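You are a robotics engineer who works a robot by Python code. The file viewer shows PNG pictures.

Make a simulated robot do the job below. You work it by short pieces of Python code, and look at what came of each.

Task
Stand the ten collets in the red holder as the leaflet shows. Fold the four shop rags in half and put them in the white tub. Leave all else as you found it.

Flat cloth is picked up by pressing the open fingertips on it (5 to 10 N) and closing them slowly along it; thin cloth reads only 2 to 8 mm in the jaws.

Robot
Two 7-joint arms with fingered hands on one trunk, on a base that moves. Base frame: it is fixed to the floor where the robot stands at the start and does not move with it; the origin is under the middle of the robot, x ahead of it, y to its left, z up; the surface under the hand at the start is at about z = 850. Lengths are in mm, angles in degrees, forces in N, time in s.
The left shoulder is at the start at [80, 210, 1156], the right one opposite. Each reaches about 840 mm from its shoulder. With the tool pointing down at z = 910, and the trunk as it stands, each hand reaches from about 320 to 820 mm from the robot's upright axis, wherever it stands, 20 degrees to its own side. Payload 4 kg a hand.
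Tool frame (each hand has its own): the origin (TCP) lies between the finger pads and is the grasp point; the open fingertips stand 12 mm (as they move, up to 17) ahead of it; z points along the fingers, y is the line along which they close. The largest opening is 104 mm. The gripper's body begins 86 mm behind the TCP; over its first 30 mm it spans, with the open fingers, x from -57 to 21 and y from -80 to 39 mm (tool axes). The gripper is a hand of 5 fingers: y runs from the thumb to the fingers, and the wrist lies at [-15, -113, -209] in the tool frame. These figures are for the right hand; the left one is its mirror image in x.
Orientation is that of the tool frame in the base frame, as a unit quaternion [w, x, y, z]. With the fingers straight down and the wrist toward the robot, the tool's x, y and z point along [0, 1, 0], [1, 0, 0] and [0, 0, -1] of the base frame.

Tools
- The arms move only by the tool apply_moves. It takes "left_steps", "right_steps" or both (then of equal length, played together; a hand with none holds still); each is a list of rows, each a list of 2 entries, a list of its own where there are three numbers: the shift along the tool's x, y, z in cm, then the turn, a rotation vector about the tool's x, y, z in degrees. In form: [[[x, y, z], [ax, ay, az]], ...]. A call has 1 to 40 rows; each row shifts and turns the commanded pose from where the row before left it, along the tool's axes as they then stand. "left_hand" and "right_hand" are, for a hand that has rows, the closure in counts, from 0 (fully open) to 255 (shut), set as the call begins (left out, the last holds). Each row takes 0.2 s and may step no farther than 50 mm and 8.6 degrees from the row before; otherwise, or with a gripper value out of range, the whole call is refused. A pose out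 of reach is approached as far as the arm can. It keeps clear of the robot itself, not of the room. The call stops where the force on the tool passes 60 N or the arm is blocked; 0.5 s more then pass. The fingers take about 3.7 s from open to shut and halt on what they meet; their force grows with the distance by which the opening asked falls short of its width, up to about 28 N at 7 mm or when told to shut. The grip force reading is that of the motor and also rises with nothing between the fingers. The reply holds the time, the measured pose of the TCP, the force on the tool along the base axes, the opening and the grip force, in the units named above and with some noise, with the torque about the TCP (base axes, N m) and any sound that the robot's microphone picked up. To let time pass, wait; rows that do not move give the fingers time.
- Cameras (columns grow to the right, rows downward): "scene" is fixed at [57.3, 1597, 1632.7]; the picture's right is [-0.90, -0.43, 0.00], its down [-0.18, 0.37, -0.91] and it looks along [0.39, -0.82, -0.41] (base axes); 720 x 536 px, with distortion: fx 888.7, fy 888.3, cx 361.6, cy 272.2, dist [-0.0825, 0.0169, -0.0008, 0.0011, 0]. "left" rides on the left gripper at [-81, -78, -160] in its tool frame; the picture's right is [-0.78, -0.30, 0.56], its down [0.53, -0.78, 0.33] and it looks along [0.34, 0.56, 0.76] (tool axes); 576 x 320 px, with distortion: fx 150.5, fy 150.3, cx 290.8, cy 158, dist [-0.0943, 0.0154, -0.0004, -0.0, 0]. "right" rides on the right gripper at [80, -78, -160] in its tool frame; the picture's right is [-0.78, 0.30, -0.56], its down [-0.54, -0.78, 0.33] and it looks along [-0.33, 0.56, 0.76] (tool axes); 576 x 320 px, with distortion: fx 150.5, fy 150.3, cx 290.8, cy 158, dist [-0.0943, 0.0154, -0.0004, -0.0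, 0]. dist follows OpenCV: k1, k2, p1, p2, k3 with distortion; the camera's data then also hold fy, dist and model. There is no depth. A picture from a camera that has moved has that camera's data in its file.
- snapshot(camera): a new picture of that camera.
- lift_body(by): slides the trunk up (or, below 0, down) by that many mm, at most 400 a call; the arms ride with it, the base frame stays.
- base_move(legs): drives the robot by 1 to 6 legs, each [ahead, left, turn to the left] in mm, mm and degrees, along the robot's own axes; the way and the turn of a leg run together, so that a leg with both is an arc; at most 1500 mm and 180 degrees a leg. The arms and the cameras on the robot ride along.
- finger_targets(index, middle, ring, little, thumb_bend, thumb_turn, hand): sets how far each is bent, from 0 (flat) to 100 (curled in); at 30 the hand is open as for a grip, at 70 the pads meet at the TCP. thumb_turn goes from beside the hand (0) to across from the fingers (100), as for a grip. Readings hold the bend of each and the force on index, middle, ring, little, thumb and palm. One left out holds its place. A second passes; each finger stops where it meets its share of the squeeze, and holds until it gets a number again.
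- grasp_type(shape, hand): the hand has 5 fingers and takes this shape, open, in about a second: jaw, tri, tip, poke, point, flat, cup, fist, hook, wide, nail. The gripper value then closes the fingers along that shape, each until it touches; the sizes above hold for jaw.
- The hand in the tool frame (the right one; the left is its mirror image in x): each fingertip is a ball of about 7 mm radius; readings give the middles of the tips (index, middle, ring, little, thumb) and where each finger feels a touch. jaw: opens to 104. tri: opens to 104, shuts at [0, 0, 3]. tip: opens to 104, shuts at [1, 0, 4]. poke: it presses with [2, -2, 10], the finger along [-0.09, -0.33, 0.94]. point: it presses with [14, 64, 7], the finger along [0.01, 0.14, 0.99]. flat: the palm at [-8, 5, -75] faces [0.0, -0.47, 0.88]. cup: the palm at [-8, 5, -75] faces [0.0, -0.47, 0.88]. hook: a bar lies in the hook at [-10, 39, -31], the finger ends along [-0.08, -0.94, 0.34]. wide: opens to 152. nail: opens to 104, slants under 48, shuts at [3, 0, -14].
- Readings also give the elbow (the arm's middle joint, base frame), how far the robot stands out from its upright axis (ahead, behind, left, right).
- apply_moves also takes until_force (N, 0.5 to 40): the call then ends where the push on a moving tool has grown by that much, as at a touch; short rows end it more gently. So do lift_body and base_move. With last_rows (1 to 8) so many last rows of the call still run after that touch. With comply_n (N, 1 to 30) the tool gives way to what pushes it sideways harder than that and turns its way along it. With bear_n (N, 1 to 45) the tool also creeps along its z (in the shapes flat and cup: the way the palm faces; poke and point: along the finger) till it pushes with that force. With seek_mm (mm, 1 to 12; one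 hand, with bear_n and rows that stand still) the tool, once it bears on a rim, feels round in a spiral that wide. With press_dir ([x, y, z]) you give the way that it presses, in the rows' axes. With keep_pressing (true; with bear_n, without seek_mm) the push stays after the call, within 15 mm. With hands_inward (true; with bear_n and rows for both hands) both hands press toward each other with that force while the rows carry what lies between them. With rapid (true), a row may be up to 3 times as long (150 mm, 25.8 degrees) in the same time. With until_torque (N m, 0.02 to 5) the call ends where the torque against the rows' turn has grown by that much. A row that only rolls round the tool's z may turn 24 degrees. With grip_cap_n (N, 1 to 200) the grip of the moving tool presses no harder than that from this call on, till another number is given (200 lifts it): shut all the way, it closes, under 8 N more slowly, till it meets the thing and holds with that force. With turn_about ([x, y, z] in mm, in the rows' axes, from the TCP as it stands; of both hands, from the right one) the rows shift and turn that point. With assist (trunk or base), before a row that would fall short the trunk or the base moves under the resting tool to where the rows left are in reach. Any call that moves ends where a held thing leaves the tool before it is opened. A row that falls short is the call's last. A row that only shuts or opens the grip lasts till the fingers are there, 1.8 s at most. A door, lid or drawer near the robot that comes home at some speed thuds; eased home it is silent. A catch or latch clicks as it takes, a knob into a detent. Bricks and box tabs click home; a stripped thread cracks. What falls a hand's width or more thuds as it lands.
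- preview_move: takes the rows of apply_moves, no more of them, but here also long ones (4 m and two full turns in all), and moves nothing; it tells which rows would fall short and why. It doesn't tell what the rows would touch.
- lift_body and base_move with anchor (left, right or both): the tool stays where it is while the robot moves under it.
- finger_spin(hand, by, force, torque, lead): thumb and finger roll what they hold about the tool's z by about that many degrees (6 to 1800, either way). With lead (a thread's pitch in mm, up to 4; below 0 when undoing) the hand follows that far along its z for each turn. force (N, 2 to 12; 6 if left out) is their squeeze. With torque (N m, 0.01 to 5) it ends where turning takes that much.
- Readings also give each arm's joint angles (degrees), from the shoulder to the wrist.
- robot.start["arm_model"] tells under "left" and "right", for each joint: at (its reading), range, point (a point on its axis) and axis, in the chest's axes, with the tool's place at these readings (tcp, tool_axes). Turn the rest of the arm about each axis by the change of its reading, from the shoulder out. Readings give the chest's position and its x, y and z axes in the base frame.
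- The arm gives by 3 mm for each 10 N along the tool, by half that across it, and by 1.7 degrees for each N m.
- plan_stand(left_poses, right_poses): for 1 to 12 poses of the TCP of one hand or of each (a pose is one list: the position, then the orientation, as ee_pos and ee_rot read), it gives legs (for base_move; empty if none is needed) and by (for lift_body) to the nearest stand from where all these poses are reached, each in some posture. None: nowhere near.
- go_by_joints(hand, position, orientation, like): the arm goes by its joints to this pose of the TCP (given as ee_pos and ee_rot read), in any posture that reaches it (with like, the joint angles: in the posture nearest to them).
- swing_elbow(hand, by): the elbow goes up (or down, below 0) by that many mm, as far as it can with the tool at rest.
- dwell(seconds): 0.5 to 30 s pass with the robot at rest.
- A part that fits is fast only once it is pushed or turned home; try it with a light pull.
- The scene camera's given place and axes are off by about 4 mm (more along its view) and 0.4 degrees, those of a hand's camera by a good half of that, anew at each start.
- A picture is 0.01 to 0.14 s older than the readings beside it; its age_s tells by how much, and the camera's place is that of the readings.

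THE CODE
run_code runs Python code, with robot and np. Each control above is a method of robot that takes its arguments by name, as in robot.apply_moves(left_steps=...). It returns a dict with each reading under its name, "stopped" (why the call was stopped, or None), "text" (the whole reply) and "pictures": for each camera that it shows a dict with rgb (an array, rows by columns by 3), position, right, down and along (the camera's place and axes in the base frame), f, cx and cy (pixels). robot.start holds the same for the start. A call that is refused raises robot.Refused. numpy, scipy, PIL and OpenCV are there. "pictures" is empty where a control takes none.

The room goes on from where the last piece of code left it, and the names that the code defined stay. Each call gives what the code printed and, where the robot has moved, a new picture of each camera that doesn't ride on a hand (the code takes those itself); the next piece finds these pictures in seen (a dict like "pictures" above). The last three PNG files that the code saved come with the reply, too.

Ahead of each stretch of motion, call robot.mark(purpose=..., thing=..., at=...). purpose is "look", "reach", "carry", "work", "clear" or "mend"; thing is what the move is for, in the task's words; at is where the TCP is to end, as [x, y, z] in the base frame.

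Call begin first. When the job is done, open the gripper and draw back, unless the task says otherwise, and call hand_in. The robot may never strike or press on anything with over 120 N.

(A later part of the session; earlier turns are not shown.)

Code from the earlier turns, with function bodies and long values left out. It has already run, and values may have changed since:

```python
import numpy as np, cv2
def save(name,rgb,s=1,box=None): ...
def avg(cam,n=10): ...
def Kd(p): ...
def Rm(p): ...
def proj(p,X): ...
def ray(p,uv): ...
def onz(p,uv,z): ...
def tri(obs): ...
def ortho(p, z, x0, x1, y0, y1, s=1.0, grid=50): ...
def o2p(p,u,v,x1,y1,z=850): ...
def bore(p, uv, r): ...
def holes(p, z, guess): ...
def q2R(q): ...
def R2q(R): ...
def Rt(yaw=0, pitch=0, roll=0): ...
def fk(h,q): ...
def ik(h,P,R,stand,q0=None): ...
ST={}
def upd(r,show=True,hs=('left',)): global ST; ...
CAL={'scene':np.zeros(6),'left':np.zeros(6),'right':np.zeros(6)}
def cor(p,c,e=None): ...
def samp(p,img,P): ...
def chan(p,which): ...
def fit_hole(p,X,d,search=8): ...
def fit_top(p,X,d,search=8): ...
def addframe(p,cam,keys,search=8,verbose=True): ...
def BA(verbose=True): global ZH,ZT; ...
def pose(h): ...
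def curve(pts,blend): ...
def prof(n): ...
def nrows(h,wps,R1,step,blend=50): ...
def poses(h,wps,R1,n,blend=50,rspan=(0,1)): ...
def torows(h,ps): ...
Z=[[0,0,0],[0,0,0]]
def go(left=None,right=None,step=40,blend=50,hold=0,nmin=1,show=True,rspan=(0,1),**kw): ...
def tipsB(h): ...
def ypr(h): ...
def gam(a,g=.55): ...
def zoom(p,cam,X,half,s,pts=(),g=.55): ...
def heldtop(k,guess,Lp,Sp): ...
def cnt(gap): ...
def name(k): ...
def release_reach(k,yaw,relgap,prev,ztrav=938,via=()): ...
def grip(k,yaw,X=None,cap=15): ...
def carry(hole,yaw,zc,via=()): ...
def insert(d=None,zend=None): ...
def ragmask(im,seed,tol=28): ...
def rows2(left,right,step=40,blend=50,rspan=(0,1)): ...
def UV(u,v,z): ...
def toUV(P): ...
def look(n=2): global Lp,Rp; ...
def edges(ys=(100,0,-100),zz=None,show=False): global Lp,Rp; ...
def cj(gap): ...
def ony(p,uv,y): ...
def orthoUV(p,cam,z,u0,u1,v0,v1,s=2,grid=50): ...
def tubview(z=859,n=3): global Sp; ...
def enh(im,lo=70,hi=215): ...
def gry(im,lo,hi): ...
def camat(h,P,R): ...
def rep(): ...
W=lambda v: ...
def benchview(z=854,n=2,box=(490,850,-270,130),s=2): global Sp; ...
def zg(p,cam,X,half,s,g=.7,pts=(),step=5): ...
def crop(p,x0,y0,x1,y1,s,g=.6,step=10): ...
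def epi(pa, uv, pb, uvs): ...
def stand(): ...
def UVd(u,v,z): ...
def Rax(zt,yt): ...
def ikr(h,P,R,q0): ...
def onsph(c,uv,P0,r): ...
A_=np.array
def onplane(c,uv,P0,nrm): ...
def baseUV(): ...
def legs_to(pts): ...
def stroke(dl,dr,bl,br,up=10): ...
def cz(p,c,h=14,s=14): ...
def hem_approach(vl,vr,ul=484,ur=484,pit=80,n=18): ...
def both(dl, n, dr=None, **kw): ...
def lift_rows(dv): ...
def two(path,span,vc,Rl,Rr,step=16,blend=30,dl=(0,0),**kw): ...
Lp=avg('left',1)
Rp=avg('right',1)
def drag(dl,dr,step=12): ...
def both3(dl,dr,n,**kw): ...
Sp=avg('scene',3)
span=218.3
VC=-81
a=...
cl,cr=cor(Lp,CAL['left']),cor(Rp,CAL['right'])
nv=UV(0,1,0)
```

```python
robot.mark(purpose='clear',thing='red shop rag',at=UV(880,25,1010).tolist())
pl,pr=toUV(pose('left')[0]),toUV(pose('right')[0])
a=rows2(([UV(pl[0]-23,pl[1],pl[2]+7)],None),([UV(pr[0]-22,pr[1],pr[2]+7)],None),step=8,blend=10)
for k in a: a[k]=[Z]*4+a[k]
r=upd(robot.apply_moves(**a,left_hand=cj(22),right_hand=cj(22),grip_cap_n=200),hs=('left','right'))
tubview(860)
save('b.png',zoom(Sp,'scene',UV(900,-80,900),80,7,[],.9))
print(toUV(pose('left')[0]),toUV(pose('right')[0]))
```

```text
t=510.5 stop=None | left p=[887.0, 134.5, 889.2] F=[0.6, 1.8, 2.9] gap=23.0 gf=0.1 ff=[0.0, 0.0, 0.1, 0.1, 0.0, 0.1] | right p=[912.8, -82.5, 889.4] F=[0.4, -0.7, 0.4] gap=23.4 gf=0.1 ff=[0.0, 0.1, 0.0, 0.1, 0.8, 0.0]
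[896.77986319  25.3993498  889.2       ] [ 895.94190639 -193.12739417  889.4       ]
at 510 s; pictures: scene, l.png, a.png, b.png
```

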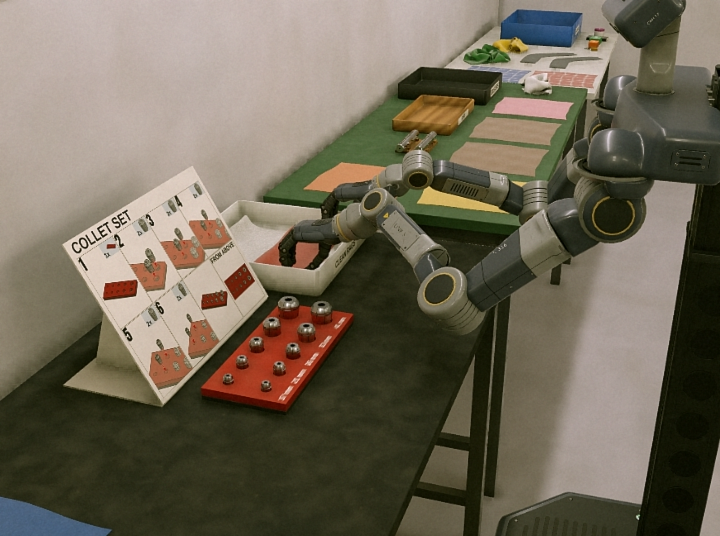

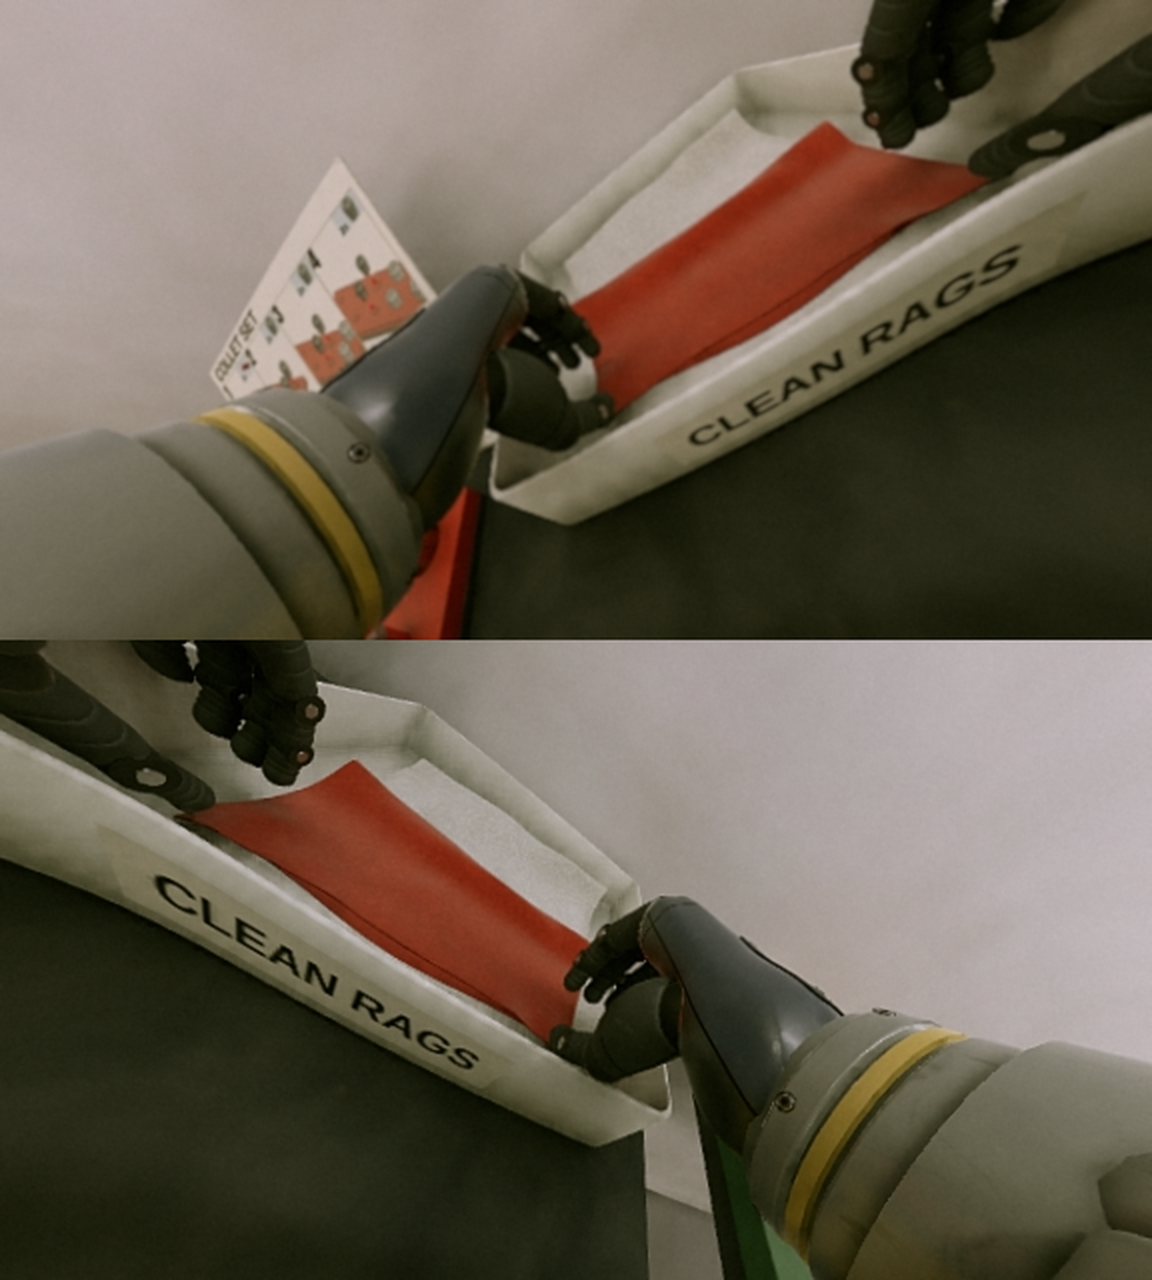

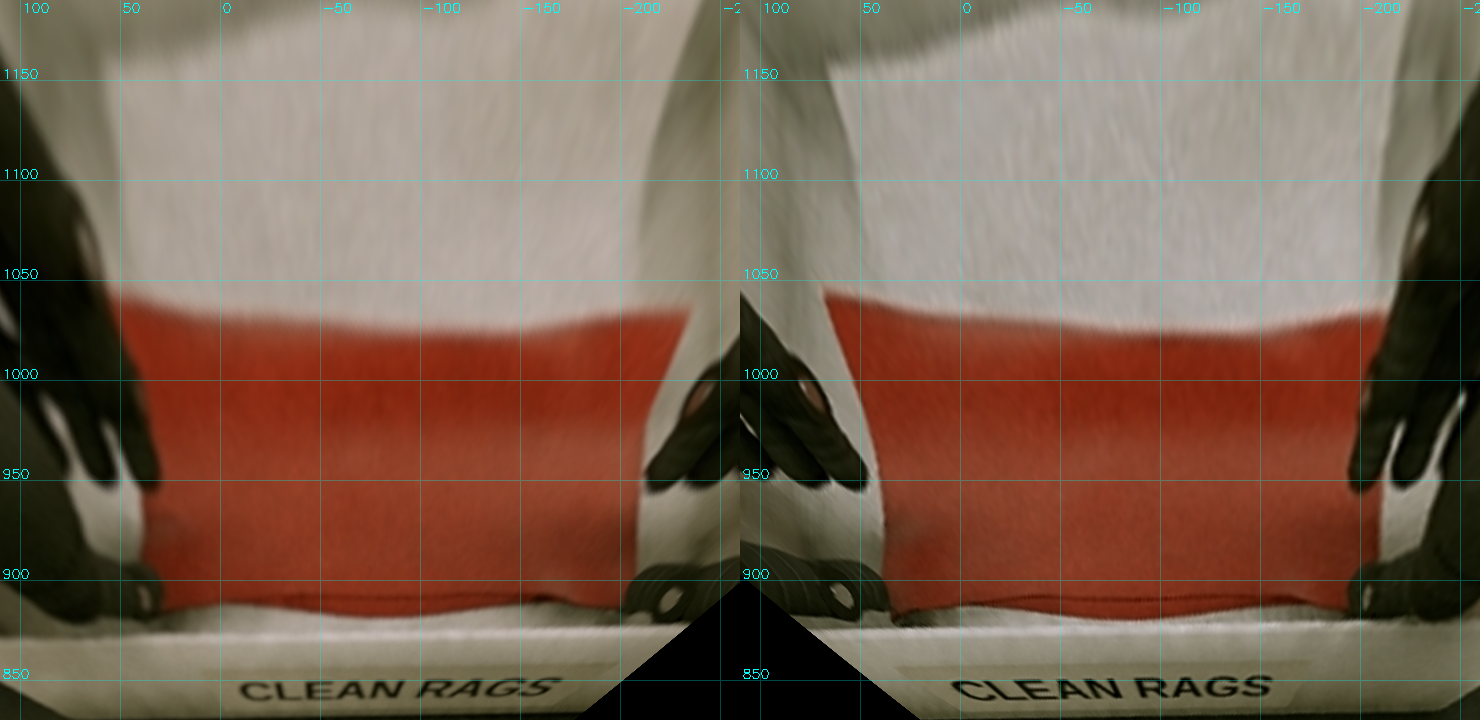

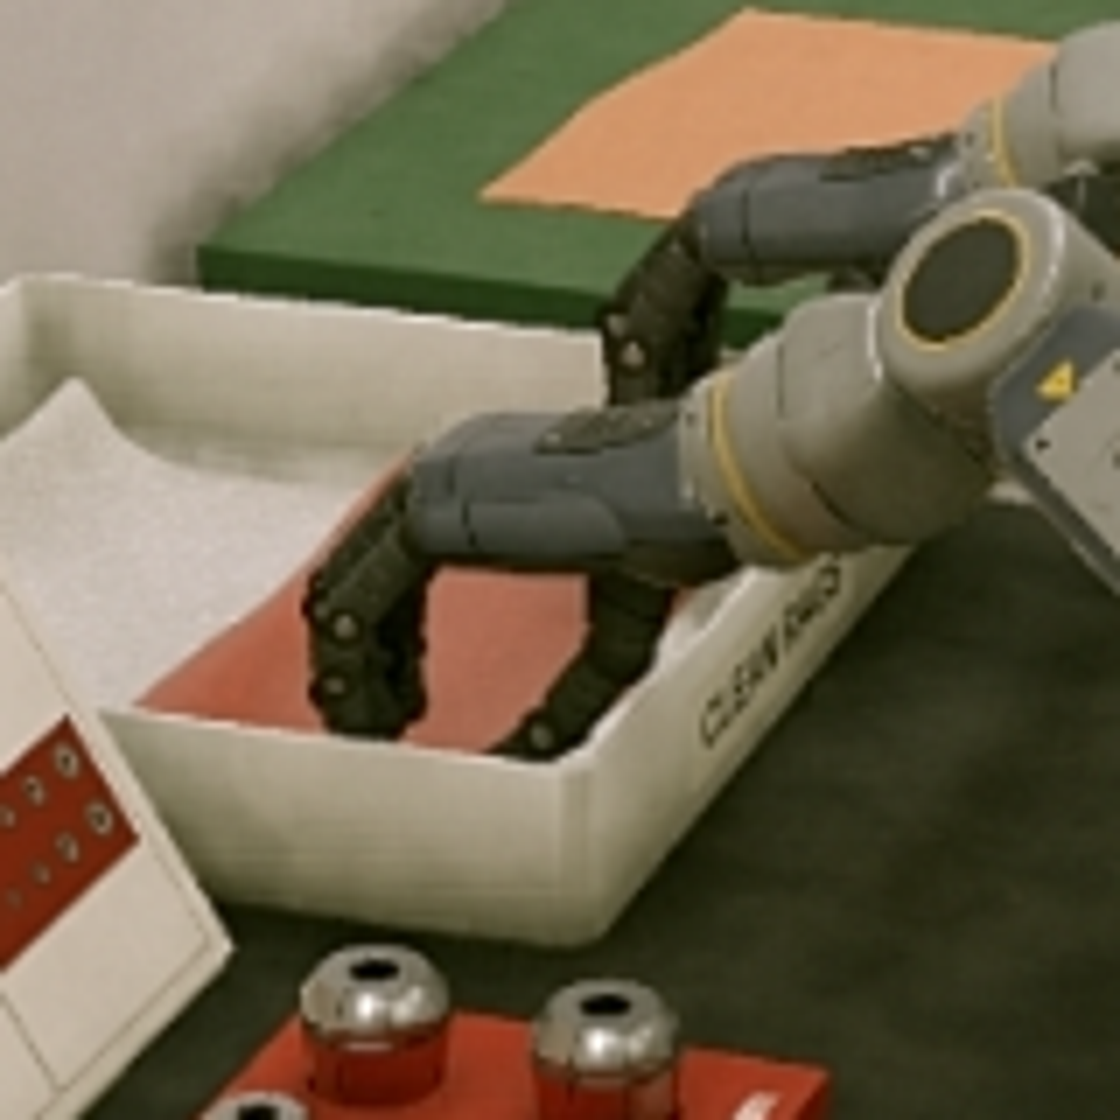

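```python
a=rows2(([UV(901,25,915),UV(880,25,1010)],Rt(3,12,0)),([UV(900,-193,915),UV(880,-187,1010)],Rt(11,12,0)),step=28,blend=20)
r=upd(robot.apply_moves(**a),hs=('left','right'))
tubview(862)
save('b.png',zoom(Sp,'scene',UV(980,-80,900),80,7,[],.9))
print(toUV(pose('left')[0]),toUV(pose('right')[0]),toUV(A_(ST['left_elbow'])),toUV(A_(ST['right_elbow'])))
```

```text
t=512.0 stop=None | left p=[870.6, 132.6, 1010.8] F=[-1.3, 0.8, 4.7] gap=23.0 gf=0.0 ff=[0.1, 0.0, 0.0, 0.0, 0.1, 0.1] | right p=[896.6, -77.6, 1010.8] F=[-0.8, -1.0, 0.0] gap=23.4 gf=0.0 ff=[0.0, 0.1, 0.1, 0.0, 0.1, 0.0]
[ 880.27055455   25.51216934 1010.8       ] [ 880.45981851 -186.28963466 1010.8       ] [ 562.16210281  262.34515464 1054.        ] [ 520.36186599 -357.07776243 1027.        ]
at 512 s; pictures: scene, l.png, a.png, b.png
```

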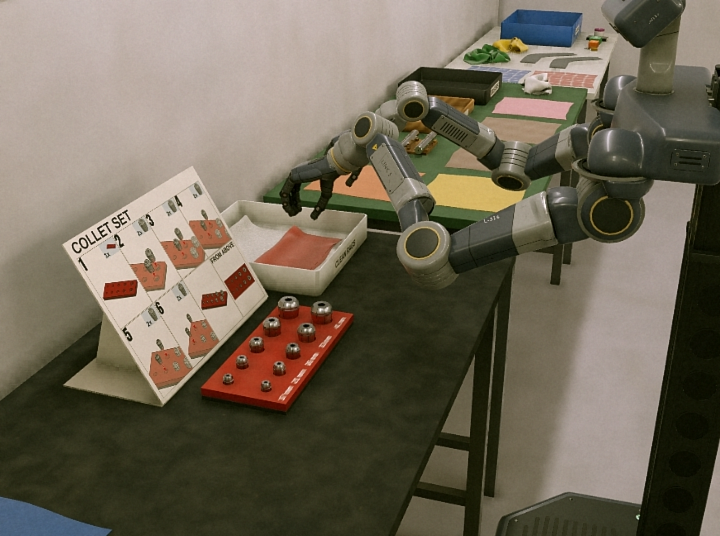

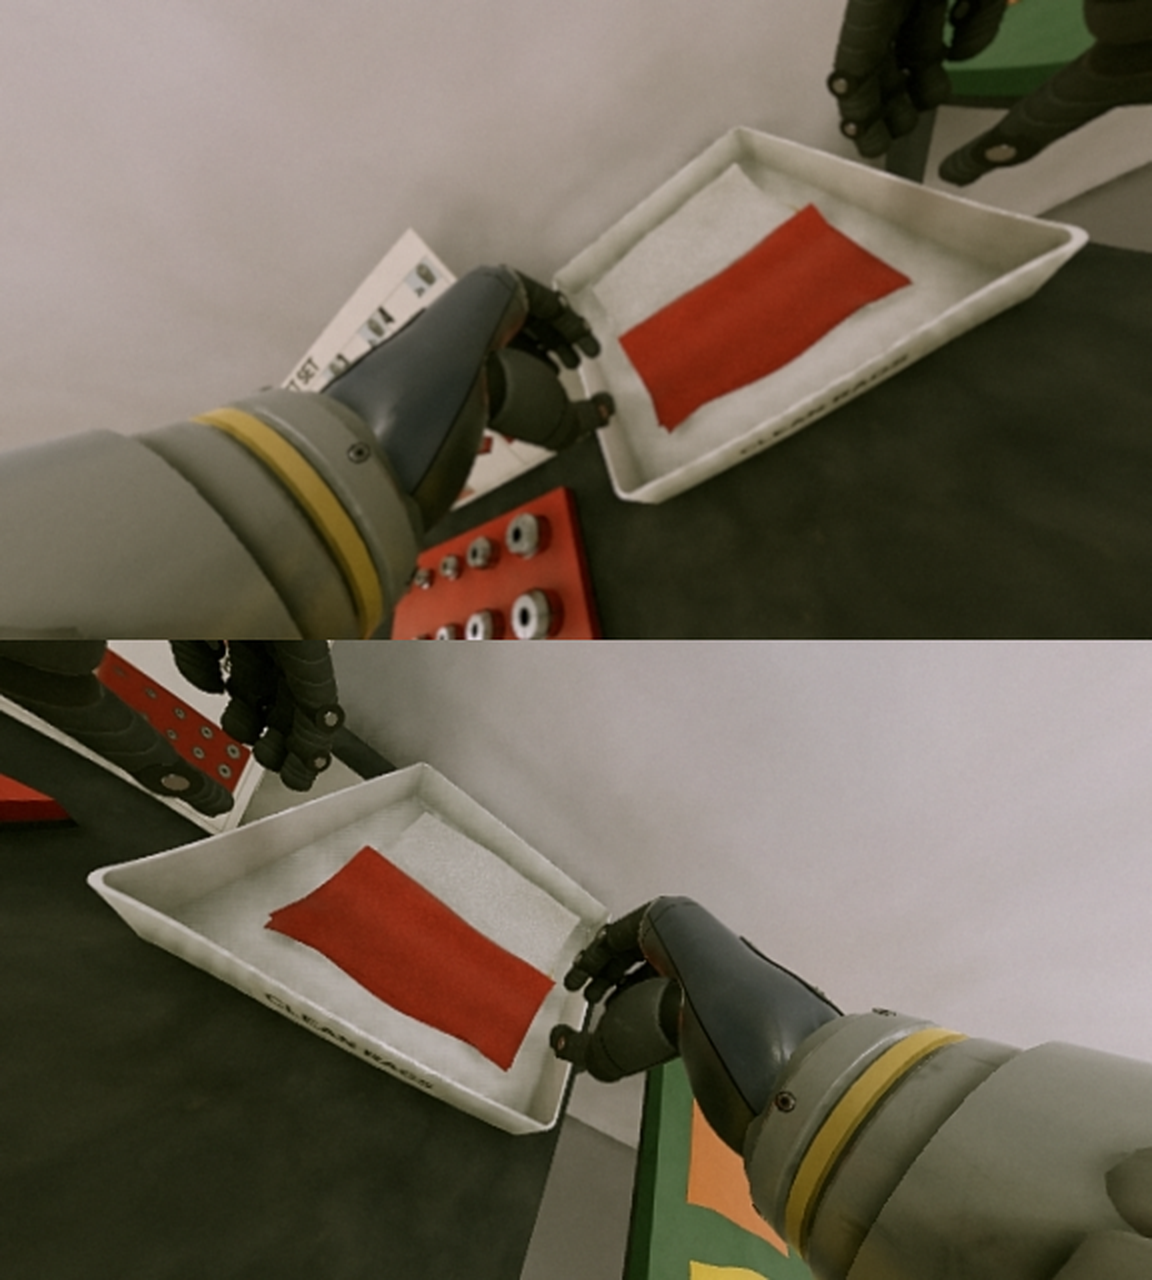

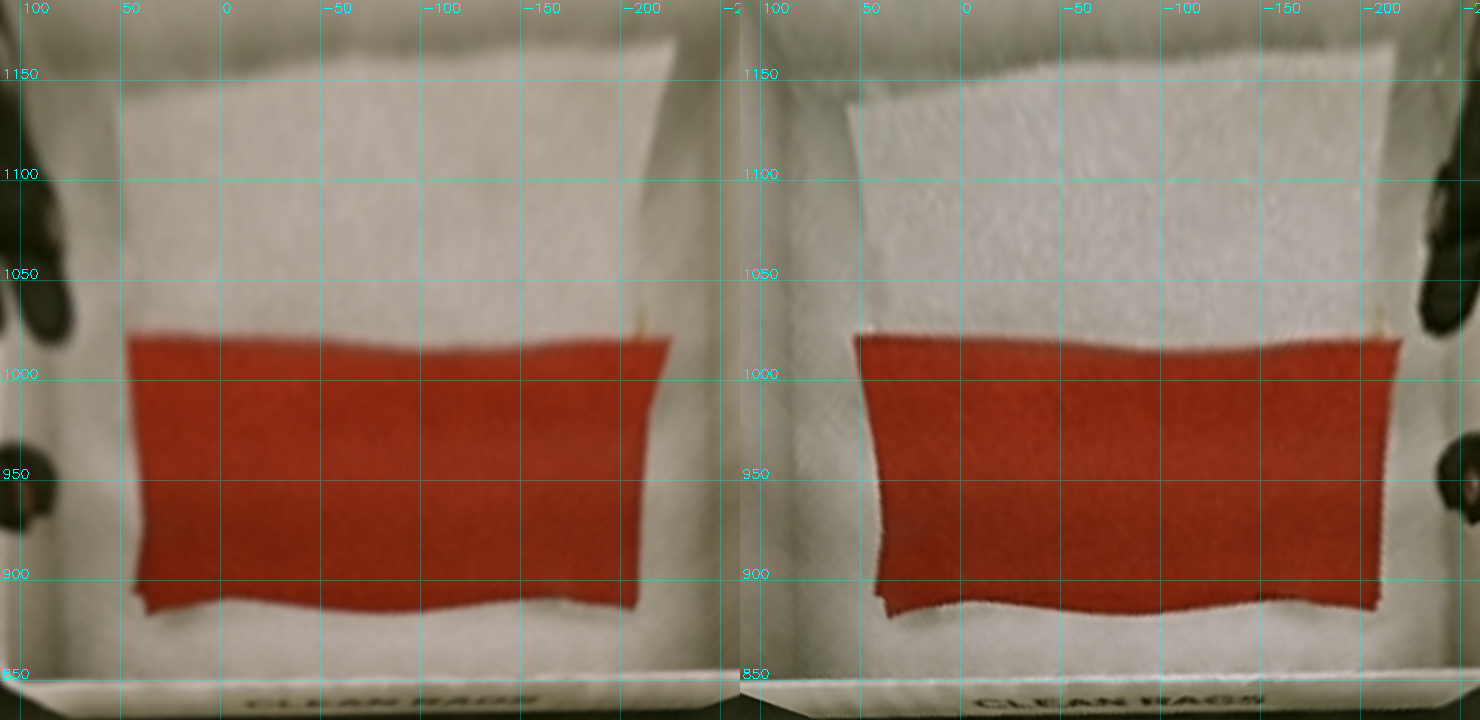

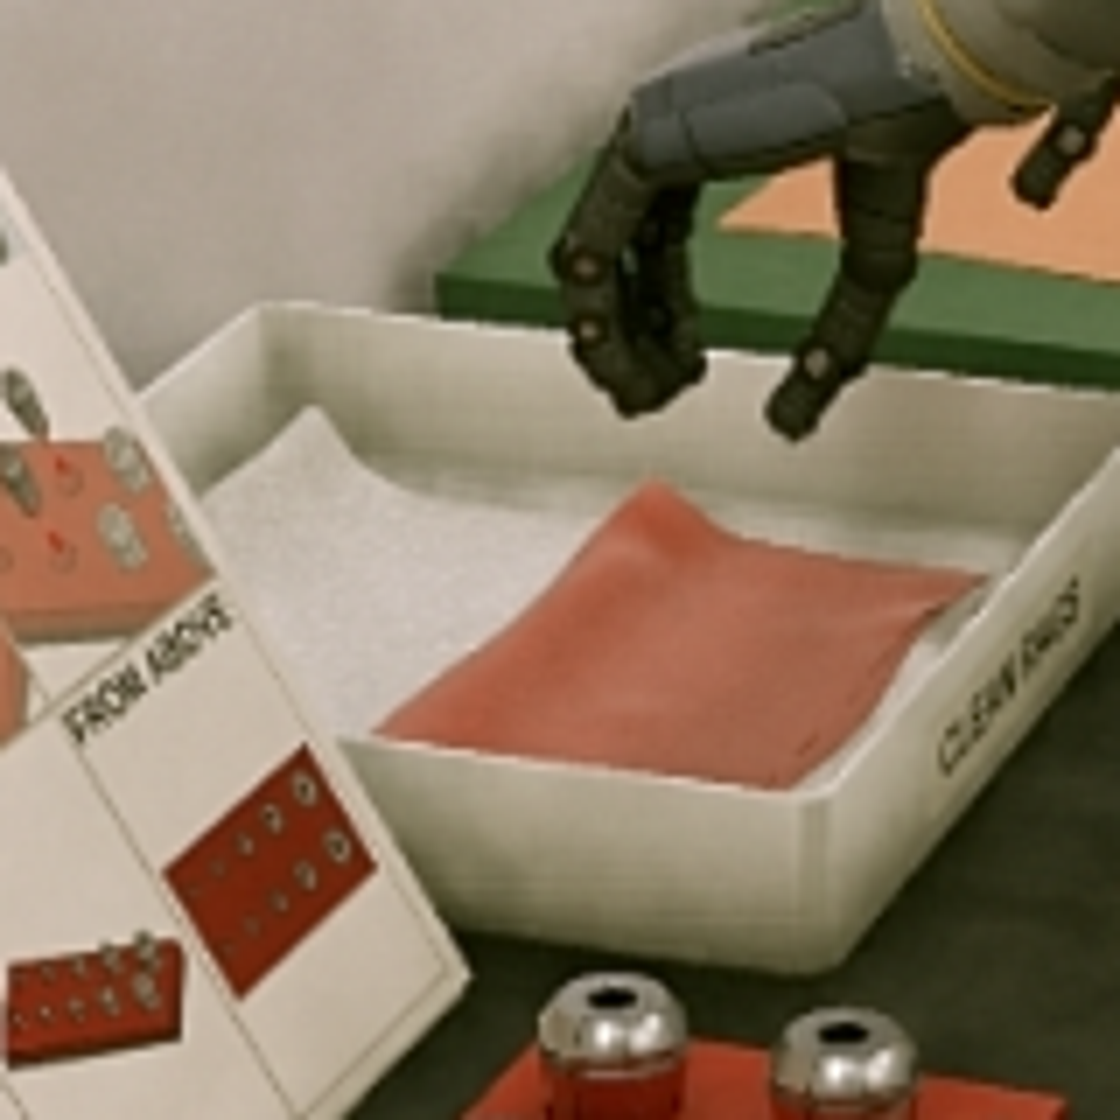

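```python
robot.mark(purpose='reach',thing='blue shop rag',at=UV(925,1060,861).tolist())
legs=[[float(x) for x in l] for l in legs_to([(170,962)])]; print(legs)
r=upd(robot.base_move(legs=legs),hs=('left','right'))
print(baseUV(),toUV(pose('left')[0]),toUV(pose('right')[0]))
look(3)
save('a.png',np.hstack([orthoUV(Lp,'left',852.5,780,1150,780,1130,2),orthoUV(Rp,'right',852.5,780,1150,780,1130,2)]))
```

```text
[[-21.3, 967.2, 0.0]]
t=517.2 stop=None | left p=[716.3, 1090.9, 1010.1] F=[-0.1, 2.7, 3.6] gap=23.0 gf=0.1 ff=[0.1, 0.0, 0.1, 0.1, 0.0, 0.0] | right p=[742.6, 880.0, 1009.9] F=[0.1, 0.4, 0.7] gap=23.4 gf=0.0 ff=[0.1, 0.1, 0.1, 0.1, 0.0, 0.1]
(array([173.99410273, 967.4063532 ]), 1.3000000000000007) [ 843.90807514  995.47358614 1010.1       ] [ 844.30979441  782.94043903 1009.9       ]
at 517 s; pictures: scene, l.png, a.png
```

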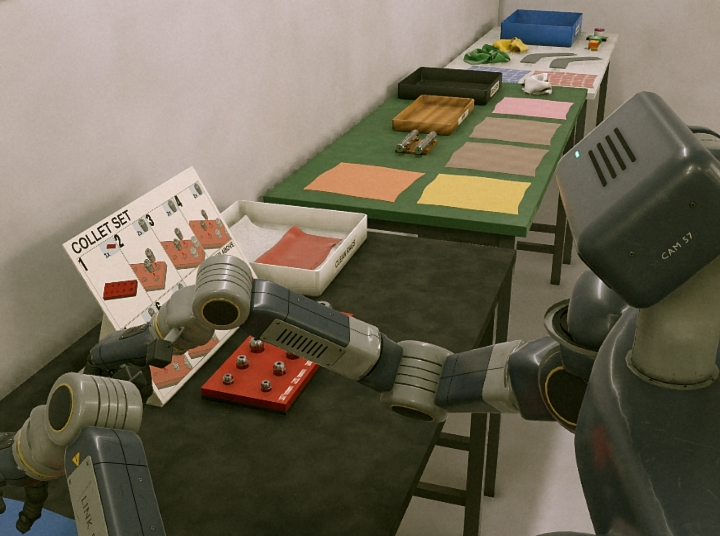

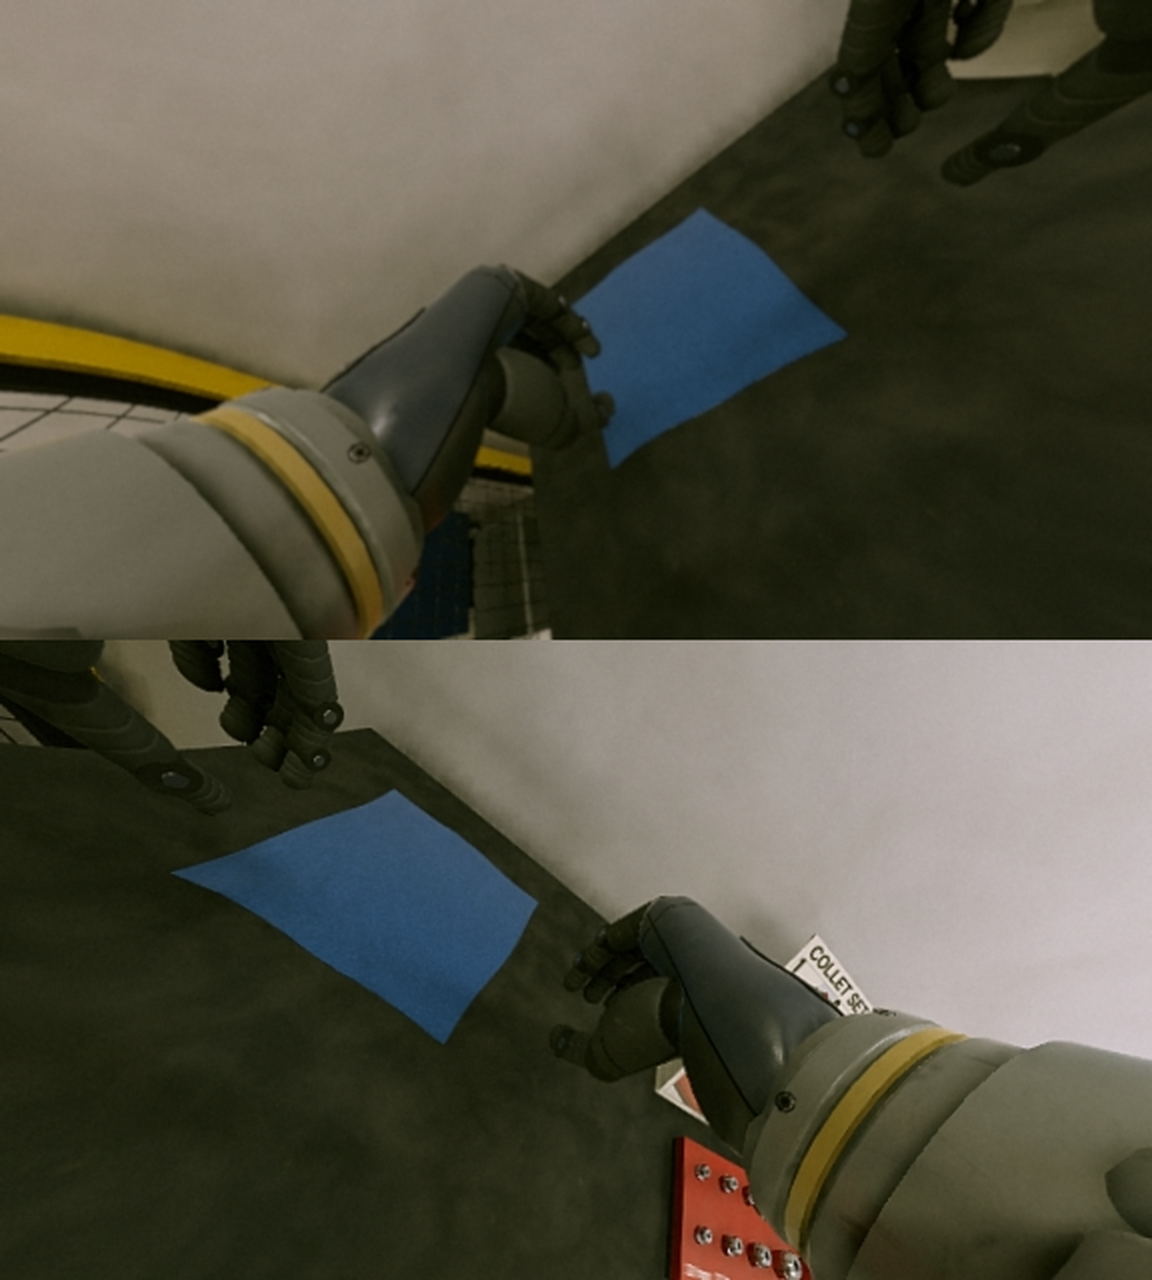

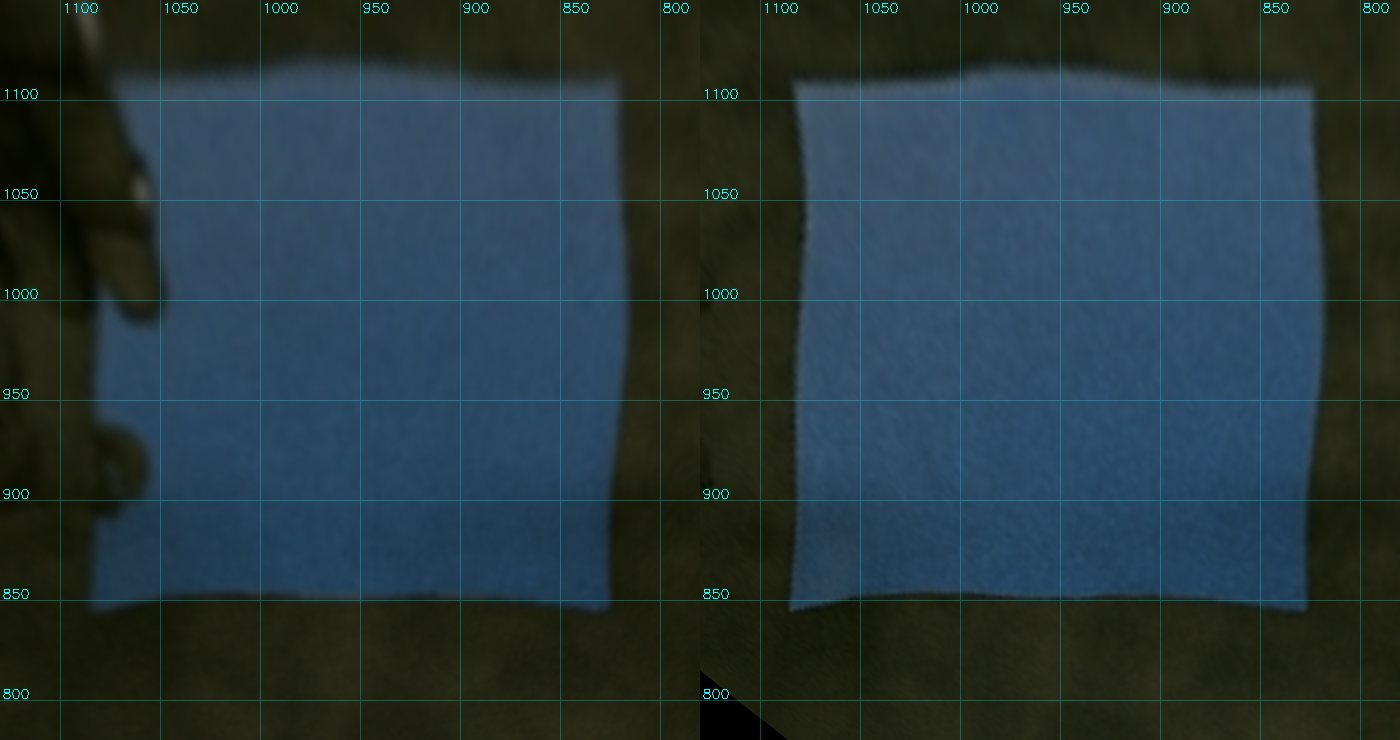

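```python
a=rows2(([UV(930,1053,915),UV(936,1057,869)],Rt(7-4,0,0)),([UV(930,845,915),UV(936,849,869)],Rt(7+4,0,0)),step=28,blend=30)
for h in('left','right'):
    a[h+'_steps']+= [[[0,0,.4],[0,0,0]]]*2
pv=robot.preview_move(**a); print(pv['text'][:100])
if pv['text'].startswith('every row'):
    r=upd(robot.apply_moves(**a,left_hand=cj(4),right_hand=cj(4)),hs=('left','right'))
    print(toUV(pose('left')[0]),toUV(pose('right')[0]))
    if not r['stopped'] and max(r['left_force'][2],r['right_force'][2])<14:
        robot.mark(purpose='work',thing='blue shop rag',at=UV(558,1057,861).tolist())
        drag(100,100,14)
        print(toUV(pose('left')[0]),toUV(pose('right')[0]))
look(2)
save('a.png',np.hstack([orthoUV(Lp,'left',852.5,700,1100,780,1130,2),orthoUV(Rp,'right',852.5,700,1100,780,1130,2)]))
```

```text
every row is in reach
left fingertips at the last pose, as now bent (base frame): [[818.0, 1158.0, 8
t=519.6 stop=None | left p=[801.1, 1164.3, 862.6] F=[0.5, 2.3, 7.0] gap=5.0 gf=7.9 ff=[0.0, 0.1, 0.0, 0.0, 0.0, 0.0] | right p=[826.0, 957.7, 862.7] F=[0.4, -0.1, 1.2] gap=2.9 gf=0.0 ff=[0.0, 0.0, 0.0, 0.0, 0.0, 0.0]
[ 937.02119861 1057.99195335  862.6       ] [936.55739143 849.89737177 862.7       ]
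t=520.7 stop=stopped in row 2 (left hand): the held thing left the tool; the commanded pose is now the measured one | left p=[792.4, 1163.1, 863.7] F=[1.1, 1.0, 4.0] gap=3.2 gf=0.0 ff=[0.0, 0.1, 0.0, 0.1, 0.0, 0.0] | right p=[816.2, 956.2, 862.7] F=[-0.5, -0.3, 0.7] gap=6.1 gf=0.0 ff=[0.0, 0.0, 0.0, 0.1, 0.0, 0.0]
[ 928.23980388 1057.86116126  863.7       ] [926.64763513 849.60287211 862.7       ]
at 521 s; pictures: scene, l.png, a.png
```

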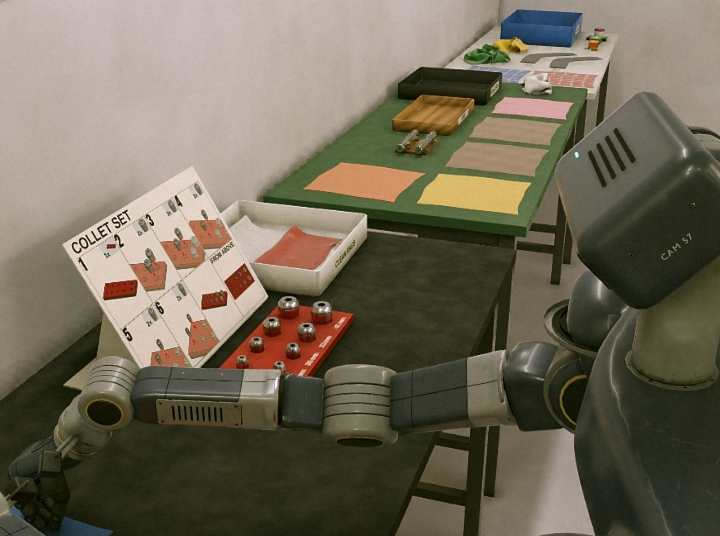

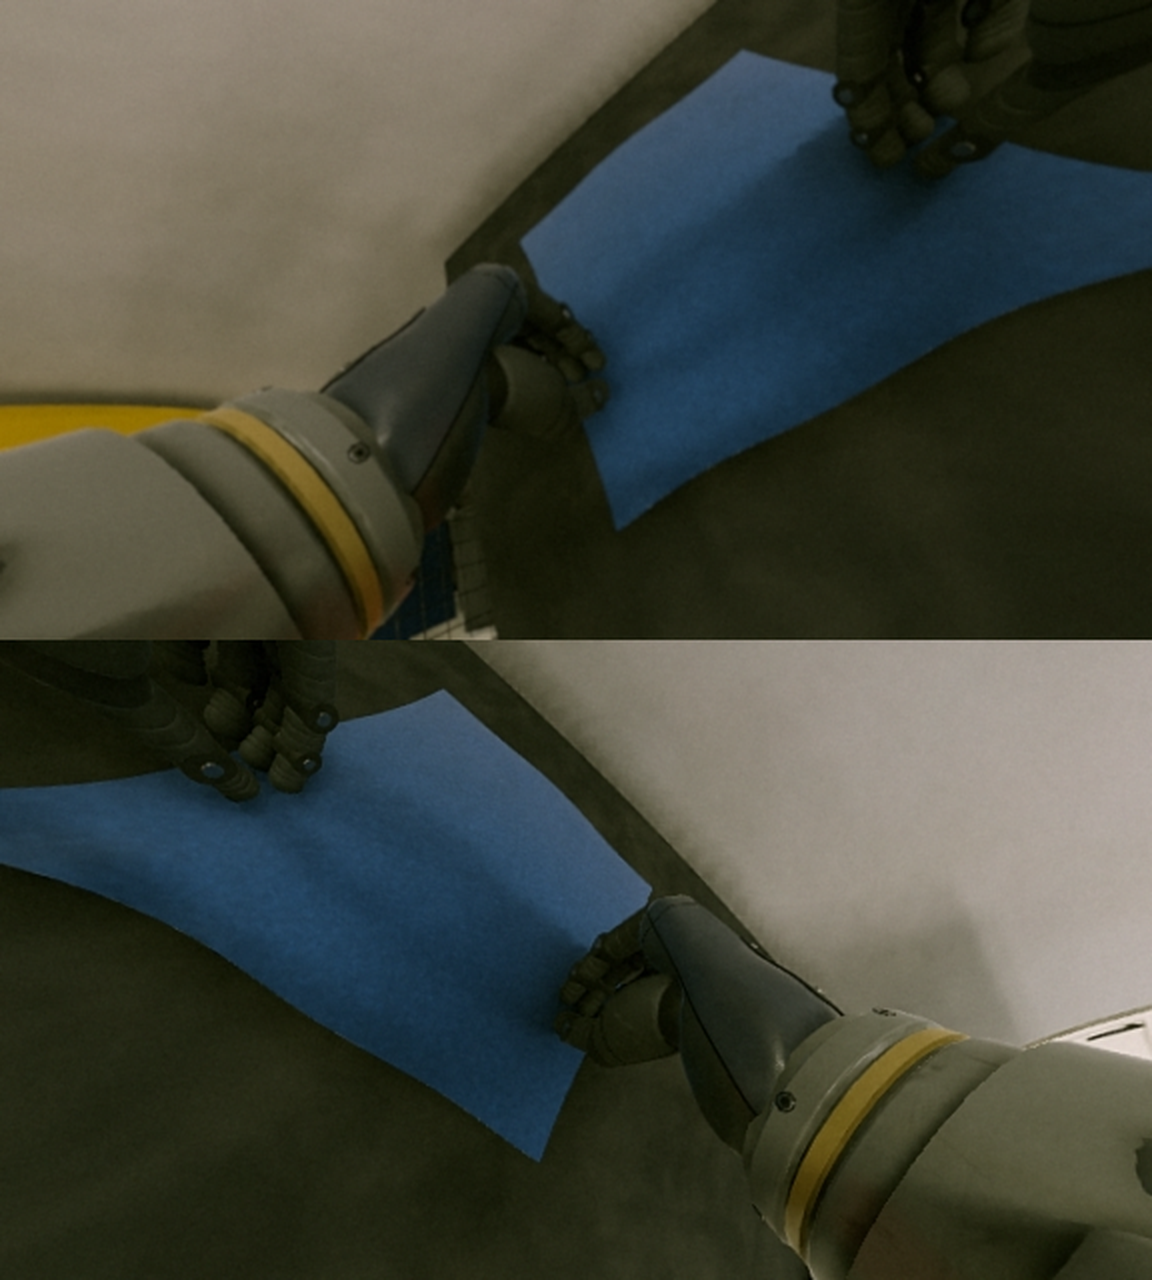

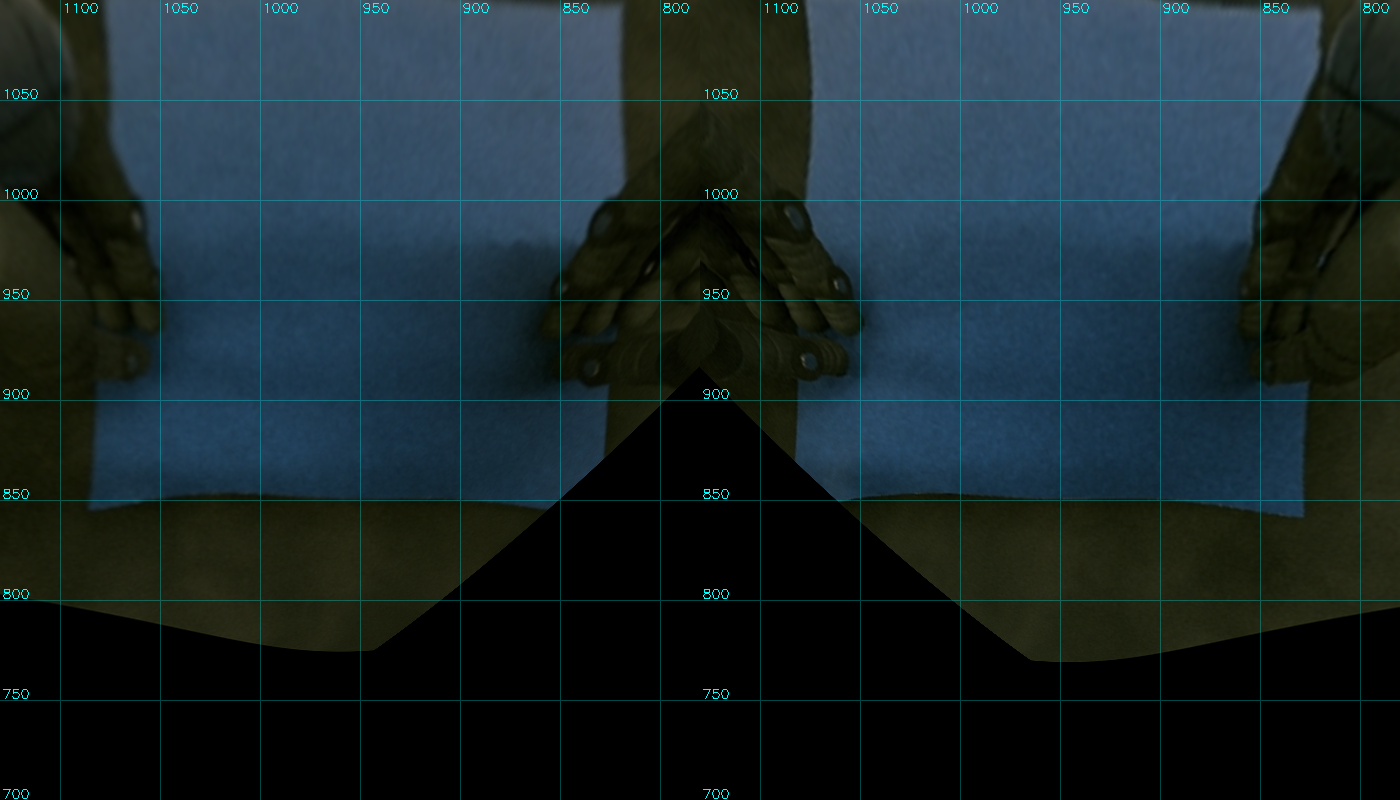

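```python
look(4)
save('l.png',np.vstack([gam(Lp['rgb'],.55),gam(Rp['rgb'],.55)]),2)
save('a.png',gam(np.hstack([orthoUV(Lp,'left',852.5,800,1140,780,1130,2),orthoUV(Rp,'right',852.5,800,1140,780,1130,2)]),.6))
print(ST['left_fingertips'],ST['right_fingertips'])
```

```text
[[-6.1, 9.1, 3.8], [11.6, 8.5, 5.2], [27.4, 10.2, 0.0], [42.3, 10.6, -11.7], [-0.9, -10.5, 2.5]] [[5.0, 9.4, 3.0], [-9.9, 9.4, 3.0], [-27.9, 10.1, 0.7], [-41.7, 11.4, -12.0], [0.5, -9.7, 2.8]]
at 521 s; pictures: l.png, a.png
```

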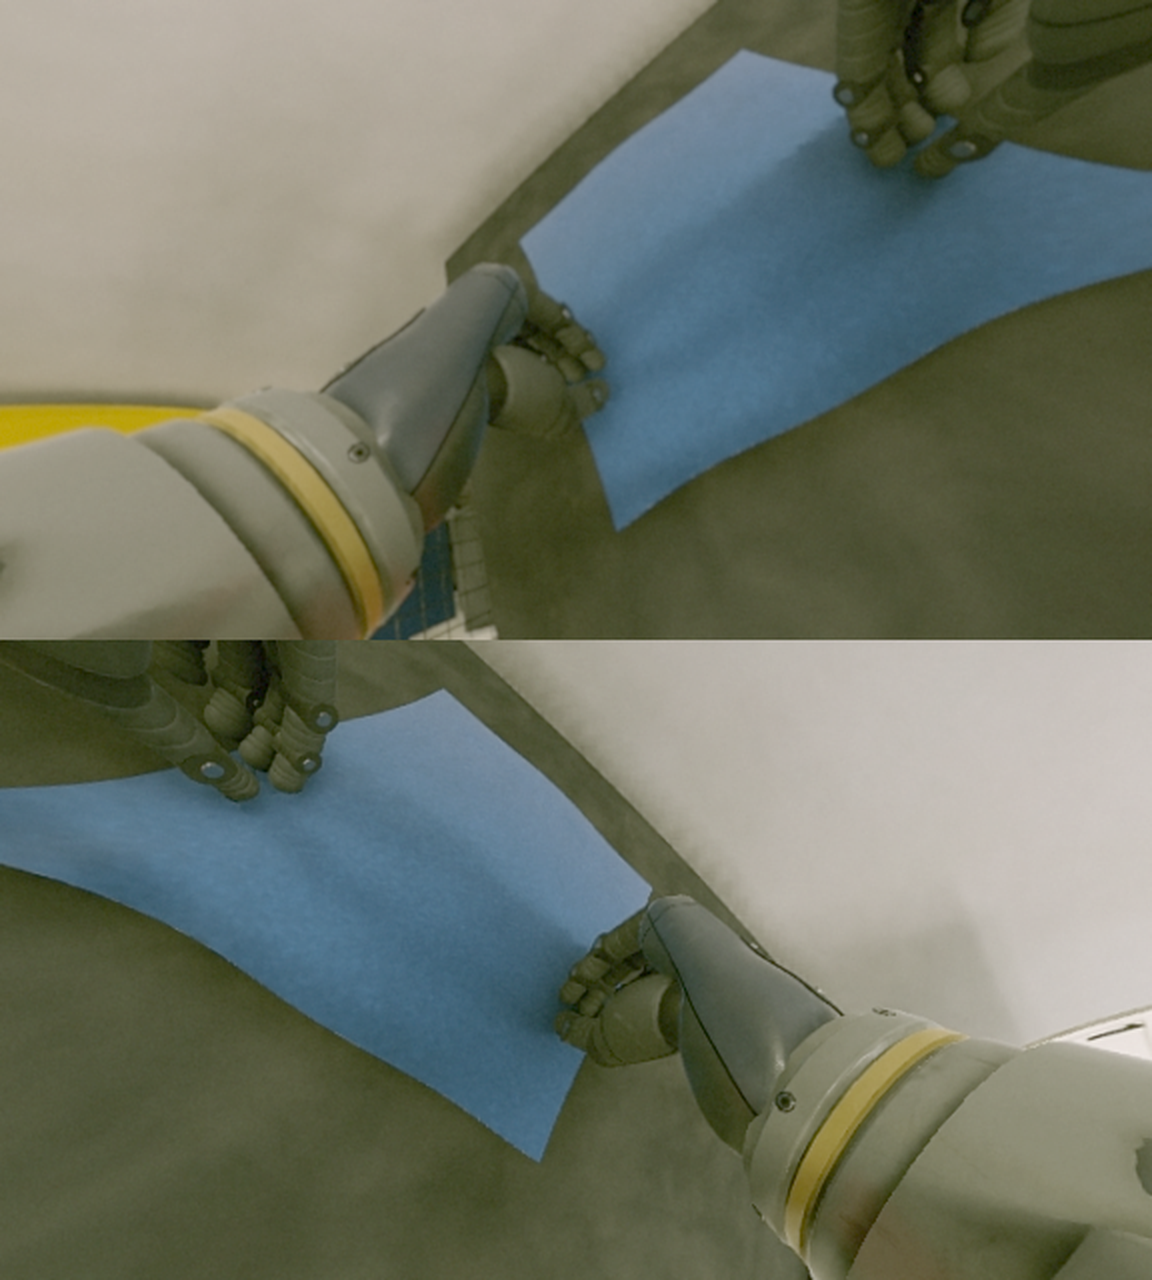

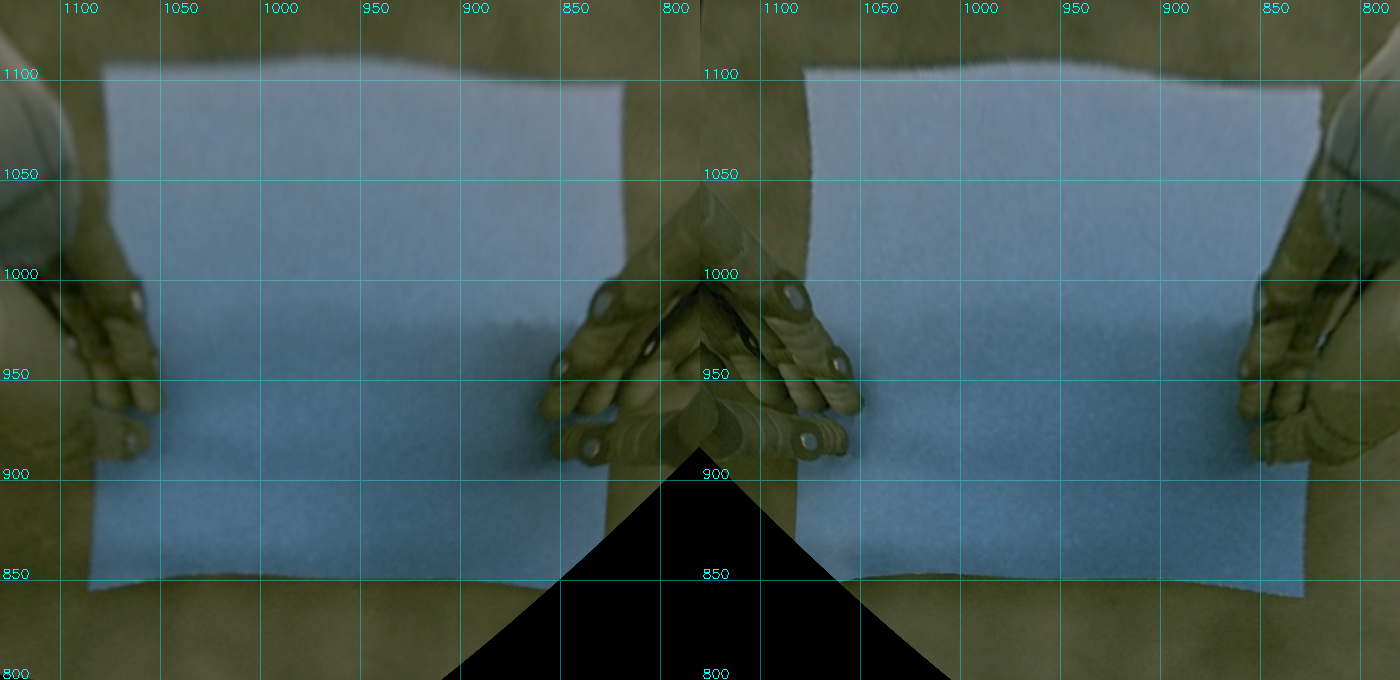

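```python
def pdrag(zl,zr,dl,dr,step=12):
    n=int(np.ceil(max(dl,dr)/step))+1; w=np.diff(np.r_[0,prof(n)]); a={}
    for h,d,dz in(('left',dl,zl),('right',dr,zr)):
        Rm=pose(h)[1]; a[h+'_steps']=[[(Rm.T@A_([0,0,dz])/10).round(4).tolist(),[0,0,0]]]+[[(Rm.T@UV(-d*k,0,0)/10).round(4).tolist(),[0,0,0]] for k in w]
    return upd(robot.apply_moves(**a),hs=('left','right'))
pdrag(-3.2,-2.3,85,83)
print(toUV(pose('left')[0]),toUV(pose('right')[0]))
look(3)
save('l.png',np.vstack([gam(Lp['rgb'],.55),gam(Rp['rgb'],.55)]),2)
save('a.png',gam(np.hstack([orthoUV(Lp,'left',852.5,720,1120,780,1130,2),orthoUV(Rp,'right',852.5,720,1120,780,1130,2)]),.6))
```

```text
t=523.2 stop=None | left p=[708.4, 1152.3, 863.0] F=[4.7, 4.1, 5.8] gap=5.0 gf=0.0 ff=[0.0, 0.0, 0.0, 0.1, 0.0, 0.1] | right p=[734.7, 946.8, 862.6] F=[1.1, 1.1, 5.7] gap=4.3 gf=0.0 ff=[0.1, 0.1, 0.0, 0.0, 0.1, 0.1]
[ 843.54973823 1057.37868767  863.        ] [844.60955195 850.20528977 862.6       ]
at 523 s; pictures: scene, l.png, a.png
```

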